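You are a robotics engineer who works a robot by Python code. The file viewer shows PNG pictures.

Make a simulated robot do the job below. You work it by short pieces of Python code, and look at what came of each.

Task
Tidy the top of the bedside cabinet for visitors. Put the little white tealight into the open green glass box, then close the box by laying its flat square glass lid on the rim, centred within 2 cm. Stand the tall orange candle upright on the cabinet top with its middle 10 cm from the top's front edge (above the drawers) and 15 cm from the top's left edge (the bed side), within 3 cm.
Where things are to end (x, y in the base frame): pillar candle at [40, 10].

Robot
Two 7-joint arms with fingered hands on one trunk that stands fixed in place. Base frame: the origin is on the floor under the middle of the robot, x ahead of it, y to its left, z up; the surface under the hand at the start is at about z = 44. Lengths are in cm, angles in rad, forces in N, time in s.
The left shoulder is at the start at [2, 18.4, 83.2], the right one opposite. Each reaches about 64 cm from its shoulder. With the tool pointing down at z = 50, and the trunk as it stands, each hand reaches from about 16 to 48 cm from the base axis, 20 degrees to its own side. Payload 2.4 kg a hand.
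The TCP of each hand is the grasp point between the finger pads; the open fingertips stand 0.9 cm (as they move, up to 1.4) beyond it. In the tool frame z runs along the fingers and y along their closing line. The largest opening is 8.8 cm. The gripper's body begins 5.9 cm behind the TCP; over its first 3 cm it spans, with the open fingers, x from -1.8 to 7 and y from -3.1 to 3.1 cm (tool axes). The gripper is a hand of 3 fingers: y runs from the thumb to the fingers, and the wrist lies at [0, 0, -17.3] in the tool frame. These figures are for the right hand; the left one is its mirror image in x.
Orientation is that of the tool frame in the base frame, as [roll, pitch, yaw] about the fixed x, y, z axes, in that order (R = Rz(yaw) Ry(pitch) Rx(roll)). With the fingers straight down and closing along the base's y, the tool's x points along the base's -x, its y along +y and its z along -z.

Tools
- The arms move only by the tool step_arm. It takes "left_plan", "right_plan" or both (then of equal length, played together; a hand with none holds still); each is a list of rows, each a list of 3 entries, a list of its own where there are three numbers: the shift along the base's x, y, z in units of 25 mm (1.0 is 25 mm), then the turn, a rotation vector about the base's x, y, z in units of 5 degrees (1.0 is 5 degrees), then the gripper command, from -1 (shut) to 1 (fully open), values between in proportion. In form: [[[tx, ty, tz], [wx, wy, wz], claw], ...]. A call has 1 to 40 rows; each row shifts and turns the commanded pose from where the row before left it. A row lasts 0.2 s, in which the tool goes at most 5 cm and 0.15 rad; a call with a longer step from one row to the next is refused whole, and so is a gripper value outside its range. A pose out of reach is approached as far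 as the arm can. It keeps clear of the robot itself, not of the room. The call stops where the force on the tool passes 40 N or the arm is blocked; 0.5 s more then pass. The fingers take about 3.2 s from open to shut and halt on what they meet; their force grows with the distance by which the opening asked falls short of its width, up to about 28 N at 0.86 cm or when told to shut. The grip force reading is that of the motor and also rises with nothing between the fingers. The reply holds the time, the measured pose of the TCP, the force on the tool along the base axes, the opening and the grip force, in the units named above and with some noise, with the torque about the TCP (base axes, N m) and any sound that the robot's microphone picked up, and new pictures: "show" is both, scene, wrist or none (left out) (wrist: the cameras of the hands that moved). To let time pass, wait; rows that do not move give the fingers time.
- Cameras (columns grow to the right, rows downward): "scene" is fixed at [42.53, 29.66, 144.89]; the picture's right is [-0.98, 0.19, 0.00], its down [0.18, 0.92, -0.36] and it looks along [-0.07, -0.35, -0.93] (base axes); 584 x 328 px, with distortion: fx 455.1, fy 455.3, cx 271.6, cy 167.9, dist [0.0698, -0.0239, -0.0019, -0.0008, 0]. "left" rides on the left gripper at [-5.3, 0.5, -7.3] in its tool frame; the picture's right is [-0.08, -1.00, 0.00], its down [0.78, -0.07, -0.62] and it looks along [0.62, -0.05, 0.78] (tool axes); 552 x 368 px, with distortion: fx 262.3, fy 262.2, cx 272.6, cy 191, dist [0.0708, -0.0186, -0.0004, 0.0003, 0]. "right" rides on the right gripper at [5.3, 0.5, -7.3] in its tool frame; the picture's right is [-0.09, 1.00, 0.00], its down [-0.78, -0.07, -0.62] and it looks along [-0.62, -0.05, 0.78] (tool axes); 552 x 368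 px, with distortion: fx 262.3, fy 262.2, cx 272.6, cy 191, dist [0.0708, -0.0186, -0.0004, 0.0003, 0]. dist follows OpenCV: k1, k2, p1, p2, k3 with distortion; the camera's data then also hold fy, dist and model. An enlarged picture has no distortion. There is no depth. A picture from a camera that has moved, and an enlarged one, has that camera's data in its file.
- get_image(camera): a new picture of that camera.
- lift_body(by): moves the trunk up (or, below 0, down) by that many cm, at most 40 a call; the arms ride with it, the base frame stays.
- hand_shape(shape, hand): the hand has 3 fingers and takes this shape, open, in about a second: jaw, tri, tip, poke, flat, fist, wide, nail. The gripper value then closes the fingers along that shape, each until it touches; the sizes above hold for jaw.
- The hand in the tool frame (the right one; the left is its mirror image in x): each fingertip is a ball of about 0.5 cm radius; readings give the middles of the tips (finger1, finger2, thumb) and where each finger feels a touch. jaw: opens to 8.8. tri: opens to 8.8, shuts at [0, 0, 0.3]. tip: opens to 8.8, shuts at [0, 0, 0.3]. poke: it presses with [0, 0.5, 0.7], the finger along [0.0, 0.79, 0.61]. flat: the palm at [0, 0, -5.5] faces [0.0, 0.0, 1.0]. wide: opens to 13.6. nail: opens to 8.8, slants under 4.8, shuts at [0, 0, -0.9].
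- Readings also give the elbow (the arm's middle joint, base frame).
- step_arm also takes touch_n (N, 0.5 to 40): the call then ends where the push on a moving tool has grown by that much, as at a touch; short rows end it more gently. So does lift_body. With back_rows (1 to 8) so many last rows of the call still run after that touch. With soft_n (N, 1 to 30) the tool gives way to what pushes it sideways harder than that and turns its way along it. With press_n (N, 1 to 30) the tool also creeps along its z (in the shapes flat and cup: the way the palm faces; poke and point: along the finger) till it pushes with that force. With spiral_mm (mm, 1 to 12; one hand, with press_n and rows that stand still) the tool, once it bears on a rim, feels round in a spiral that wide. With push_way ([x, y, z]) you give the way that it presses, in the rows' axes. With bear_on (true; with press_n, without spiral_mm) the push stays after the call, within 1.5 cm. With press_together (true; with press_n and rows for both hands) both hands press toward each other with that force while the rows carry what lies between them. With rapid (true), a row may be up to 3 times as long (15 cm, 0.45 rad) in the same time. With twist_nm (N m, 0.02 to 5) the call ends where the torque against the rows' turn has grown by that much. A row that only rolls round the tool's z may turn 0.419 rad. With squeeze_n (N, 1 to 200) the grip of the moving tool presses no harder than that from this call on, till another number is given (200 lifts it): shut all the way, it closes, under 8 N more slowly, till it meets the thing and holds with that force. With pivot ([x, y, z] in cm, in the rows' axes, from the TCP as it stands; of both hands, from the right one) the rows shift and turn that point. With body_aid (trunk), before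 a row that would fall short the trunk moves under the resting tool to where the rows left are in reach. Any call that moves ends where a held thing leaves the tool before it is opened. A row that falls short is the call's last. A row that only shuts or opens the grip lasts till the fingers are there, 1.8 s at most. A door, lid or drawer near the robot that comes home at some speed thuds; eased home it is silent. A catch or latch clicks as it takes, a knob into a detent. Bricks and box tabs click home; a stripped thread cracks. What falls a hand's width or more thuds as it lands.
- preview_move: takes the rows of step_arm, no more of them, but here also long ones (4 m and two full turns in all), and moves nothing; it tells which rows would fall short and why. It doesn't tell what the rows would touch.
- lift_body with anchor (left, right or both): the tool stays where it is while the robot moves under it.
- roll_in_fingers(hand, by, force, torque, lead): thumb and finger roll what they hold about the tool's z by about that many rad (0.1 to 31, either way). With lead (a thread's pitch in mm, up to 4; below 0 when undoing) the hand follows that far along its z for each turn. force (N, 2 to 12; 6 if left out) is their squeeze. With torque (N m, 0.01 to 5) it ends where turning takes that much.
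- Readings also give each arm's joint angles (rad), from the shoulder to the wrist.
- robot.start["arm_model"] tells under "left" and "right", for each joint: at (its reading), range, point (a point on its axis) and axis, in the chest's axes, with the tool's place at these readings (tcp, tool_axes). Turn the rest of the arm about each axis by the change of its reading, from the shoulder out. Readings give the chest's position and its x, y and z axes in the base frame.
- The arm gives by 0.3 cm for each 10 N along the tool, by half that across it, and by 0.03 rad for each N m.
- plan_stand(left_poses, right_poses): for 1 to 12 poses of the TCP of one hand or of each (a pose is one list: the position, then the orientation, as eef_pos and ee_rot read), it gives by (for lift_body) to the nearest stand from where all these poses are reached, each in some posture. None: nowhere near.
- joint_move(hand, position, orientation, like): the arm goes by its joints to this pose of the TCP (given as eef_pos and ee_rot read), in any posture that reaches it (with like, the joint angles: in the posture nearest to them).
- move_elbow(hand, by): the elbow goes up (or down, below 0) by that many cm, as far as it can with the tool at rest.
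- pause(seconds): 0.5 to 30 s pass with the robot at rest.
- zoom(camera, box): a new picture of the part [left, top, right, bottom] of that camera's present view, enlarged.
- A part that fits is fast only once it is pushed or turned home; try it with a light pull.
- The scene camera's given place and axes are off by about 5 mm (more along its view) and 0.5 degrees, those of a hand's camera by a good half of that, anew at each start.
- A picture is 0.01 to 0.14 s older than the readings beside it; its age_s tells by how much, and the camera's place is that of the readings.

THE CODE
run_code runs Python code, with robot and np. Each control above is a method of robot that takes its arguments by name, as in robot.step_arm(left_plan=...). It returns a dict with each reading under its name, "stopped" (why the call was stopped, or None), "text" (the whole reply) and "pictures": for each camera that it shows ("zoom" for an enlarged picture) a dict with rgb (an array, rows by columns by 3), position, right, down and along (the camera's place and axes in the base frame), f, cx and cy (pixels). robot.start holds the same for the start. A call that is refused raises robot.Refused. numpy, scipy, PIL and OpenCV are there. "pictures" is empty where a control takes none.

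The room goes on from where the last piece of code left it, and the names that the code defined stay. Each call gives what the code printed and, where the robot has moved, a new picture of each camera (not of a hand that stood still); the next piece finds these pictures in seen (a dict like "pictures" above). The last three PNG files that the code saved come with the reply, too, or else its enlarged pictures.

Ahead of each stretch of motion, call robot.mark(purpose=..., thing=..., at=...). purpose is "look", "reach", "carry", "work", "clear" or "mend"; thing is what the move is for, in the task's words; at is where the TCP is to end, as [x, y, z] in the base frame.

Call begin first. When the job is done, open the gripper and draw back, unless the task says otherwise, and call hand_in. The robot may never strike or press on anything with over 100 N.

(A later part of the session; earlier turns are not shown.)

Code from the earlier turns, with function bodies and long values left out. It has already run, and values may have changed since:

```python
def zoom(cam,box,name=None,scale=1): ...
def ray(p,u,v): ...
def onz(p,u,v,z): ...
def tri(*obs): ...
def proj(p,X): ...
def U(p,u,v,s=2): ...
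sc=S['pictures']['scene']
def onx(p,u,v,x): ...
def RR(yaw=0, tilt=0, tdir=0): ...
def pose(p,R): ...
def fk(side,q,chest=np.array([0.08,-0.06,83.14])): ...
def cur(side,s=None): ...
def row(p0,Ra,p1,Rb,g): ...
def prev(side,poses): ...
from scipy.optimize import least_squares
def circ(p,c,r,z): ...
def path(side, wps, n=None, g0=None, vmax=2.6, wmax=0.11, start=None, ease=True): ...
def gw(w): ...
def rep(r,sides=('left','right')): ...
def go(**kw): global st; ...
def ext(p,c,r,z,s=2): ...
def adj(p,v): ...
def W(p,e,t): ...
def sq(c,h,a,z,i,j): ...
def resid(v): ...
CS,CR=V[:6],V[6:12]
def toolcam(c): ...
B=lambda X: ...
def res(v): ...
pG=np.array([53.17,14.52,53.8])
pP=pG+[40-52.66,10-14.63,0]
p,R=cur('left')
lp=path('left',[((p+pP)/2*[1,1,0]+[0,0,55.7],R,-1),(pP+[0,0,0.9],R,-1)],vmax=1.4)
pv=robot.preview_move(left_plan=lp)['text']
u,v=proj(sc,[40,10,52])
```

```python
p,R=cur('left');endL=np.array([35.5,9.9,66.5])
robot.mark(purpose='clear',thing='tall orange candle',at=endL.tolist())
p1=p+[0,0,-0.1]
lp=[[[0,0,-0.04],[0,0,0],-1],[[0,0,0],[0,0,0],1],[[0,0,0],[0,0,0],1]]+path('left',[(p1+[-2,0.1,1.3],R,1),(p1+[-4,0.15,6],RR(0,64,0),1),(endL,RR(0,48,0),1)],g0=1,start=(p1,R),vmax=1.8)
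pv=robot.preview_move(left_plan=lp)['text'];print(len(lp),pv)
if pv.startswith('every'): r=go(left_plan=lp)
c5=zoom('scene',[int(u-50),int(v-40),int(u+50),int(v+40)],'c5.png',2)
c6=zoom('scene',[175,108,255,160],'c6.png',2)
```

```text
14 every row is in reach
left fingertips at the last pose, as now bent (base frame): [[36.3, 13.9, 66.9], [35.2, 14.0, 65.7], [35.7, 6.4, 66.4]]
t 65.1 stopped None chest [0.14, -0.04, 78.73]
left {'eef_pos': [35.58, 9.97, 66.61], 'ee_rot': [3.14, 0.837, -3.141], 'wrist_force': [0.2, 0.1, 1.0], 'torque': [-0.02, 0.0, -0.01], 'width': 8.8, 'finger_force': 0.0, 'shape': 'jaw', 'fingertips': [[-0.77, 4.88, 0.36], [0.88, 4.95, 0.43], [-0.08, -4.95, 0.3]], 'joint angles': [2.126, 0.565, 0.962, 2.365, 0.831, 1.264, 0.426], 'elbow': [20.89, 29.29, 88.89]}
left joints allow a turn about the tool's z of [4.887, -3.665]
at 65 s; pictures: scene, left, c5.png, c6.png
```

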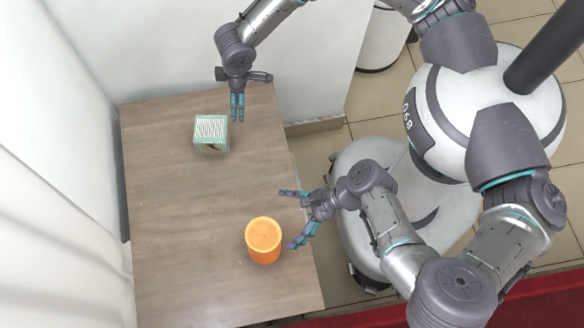

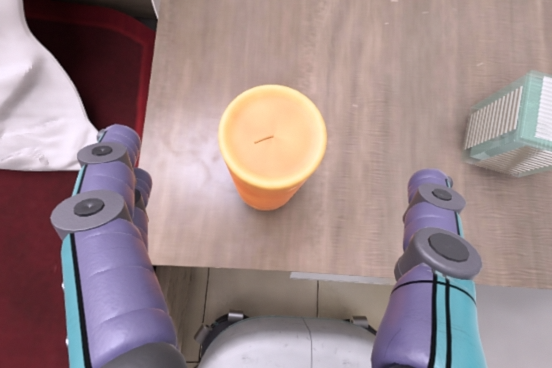

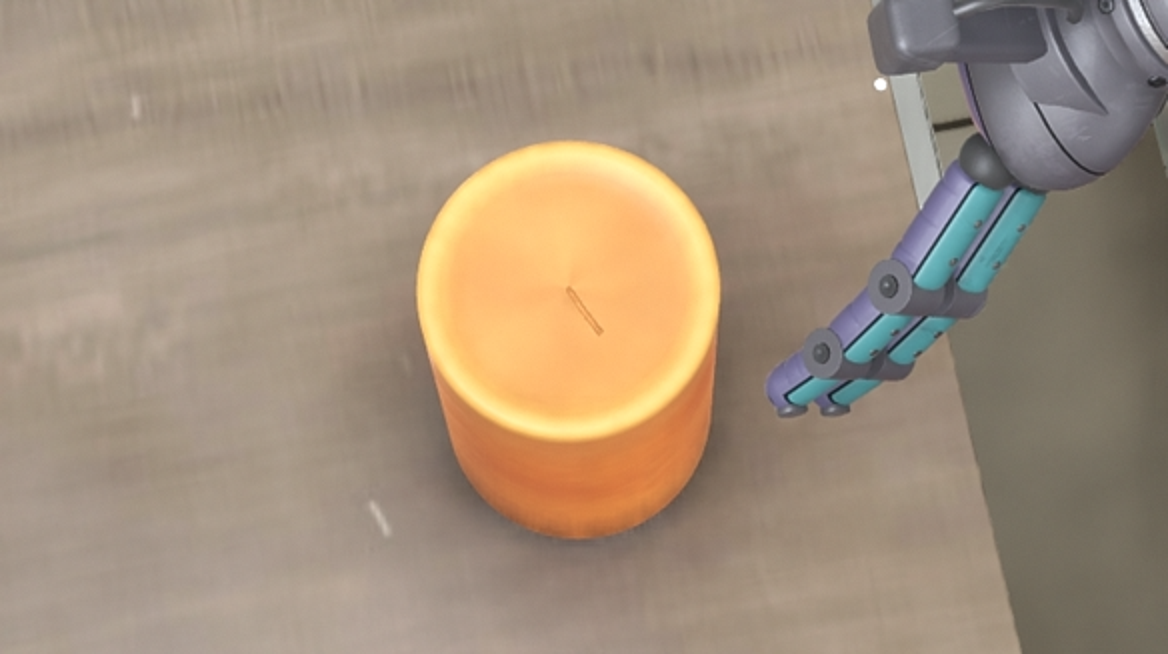

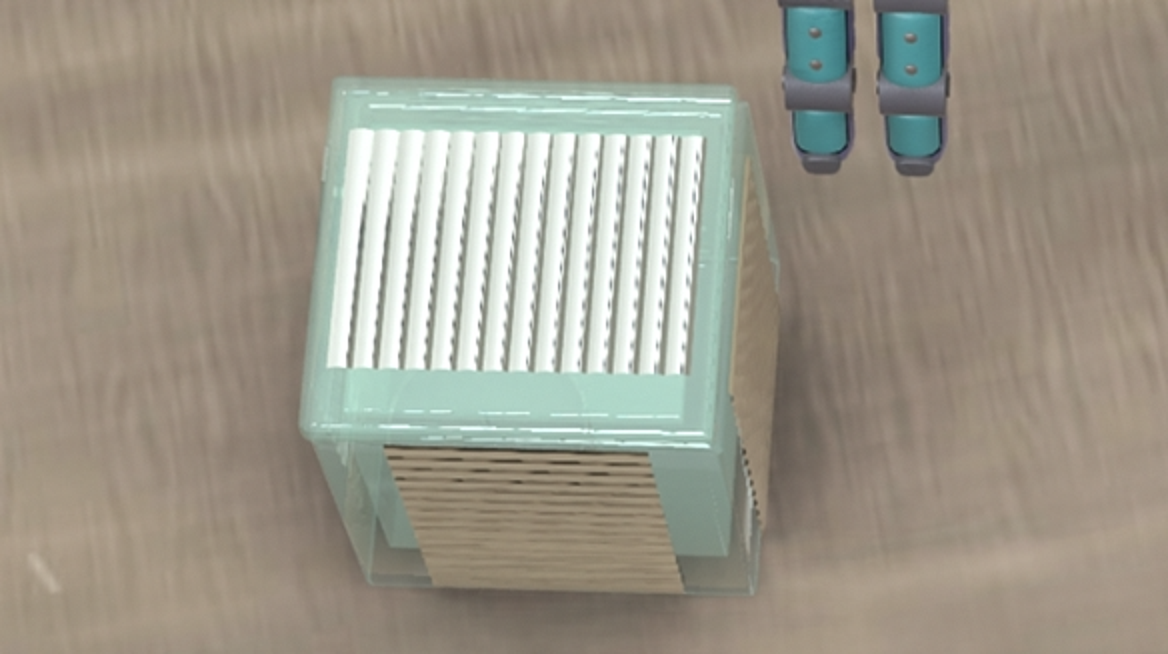

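```python
c5a=adj(c5,CS);c6a=adj(c6,CS)
o=least_squares(lambda v:ext(c5a,v[:2],3.6,58.6)-[417,720,141,442],[40,10]);print('candle',o.x,o.fun,'base edge',ext(c5a,o.x,3.6,44.3)[3])
print('front-left corner',onz(*U(adj(sc,CS),974,926,3),44),'front edge',onz(*U(c5a,1022,650),44))
print('lid centre in box frame',B(np.mean([onz(*U(c6a,*uv),51.2) for uv in [(350,129),(705,136),(687,375),(327,367)]],0)))
```

```text
candle [40.31 10.02] [-1.28  1.28 -0.08  0.04] base edge 541.3819510323033
front-left corner [30.2  24.87 44.  ] front edge [29.98 18.61 44.  ]
lid centre in box frame [ 0.17 -0.05 51.2 ]
at 65 s; pictures: none, as the robot has not moved
```

Request:
hand_in()

```text
Handed in.
```

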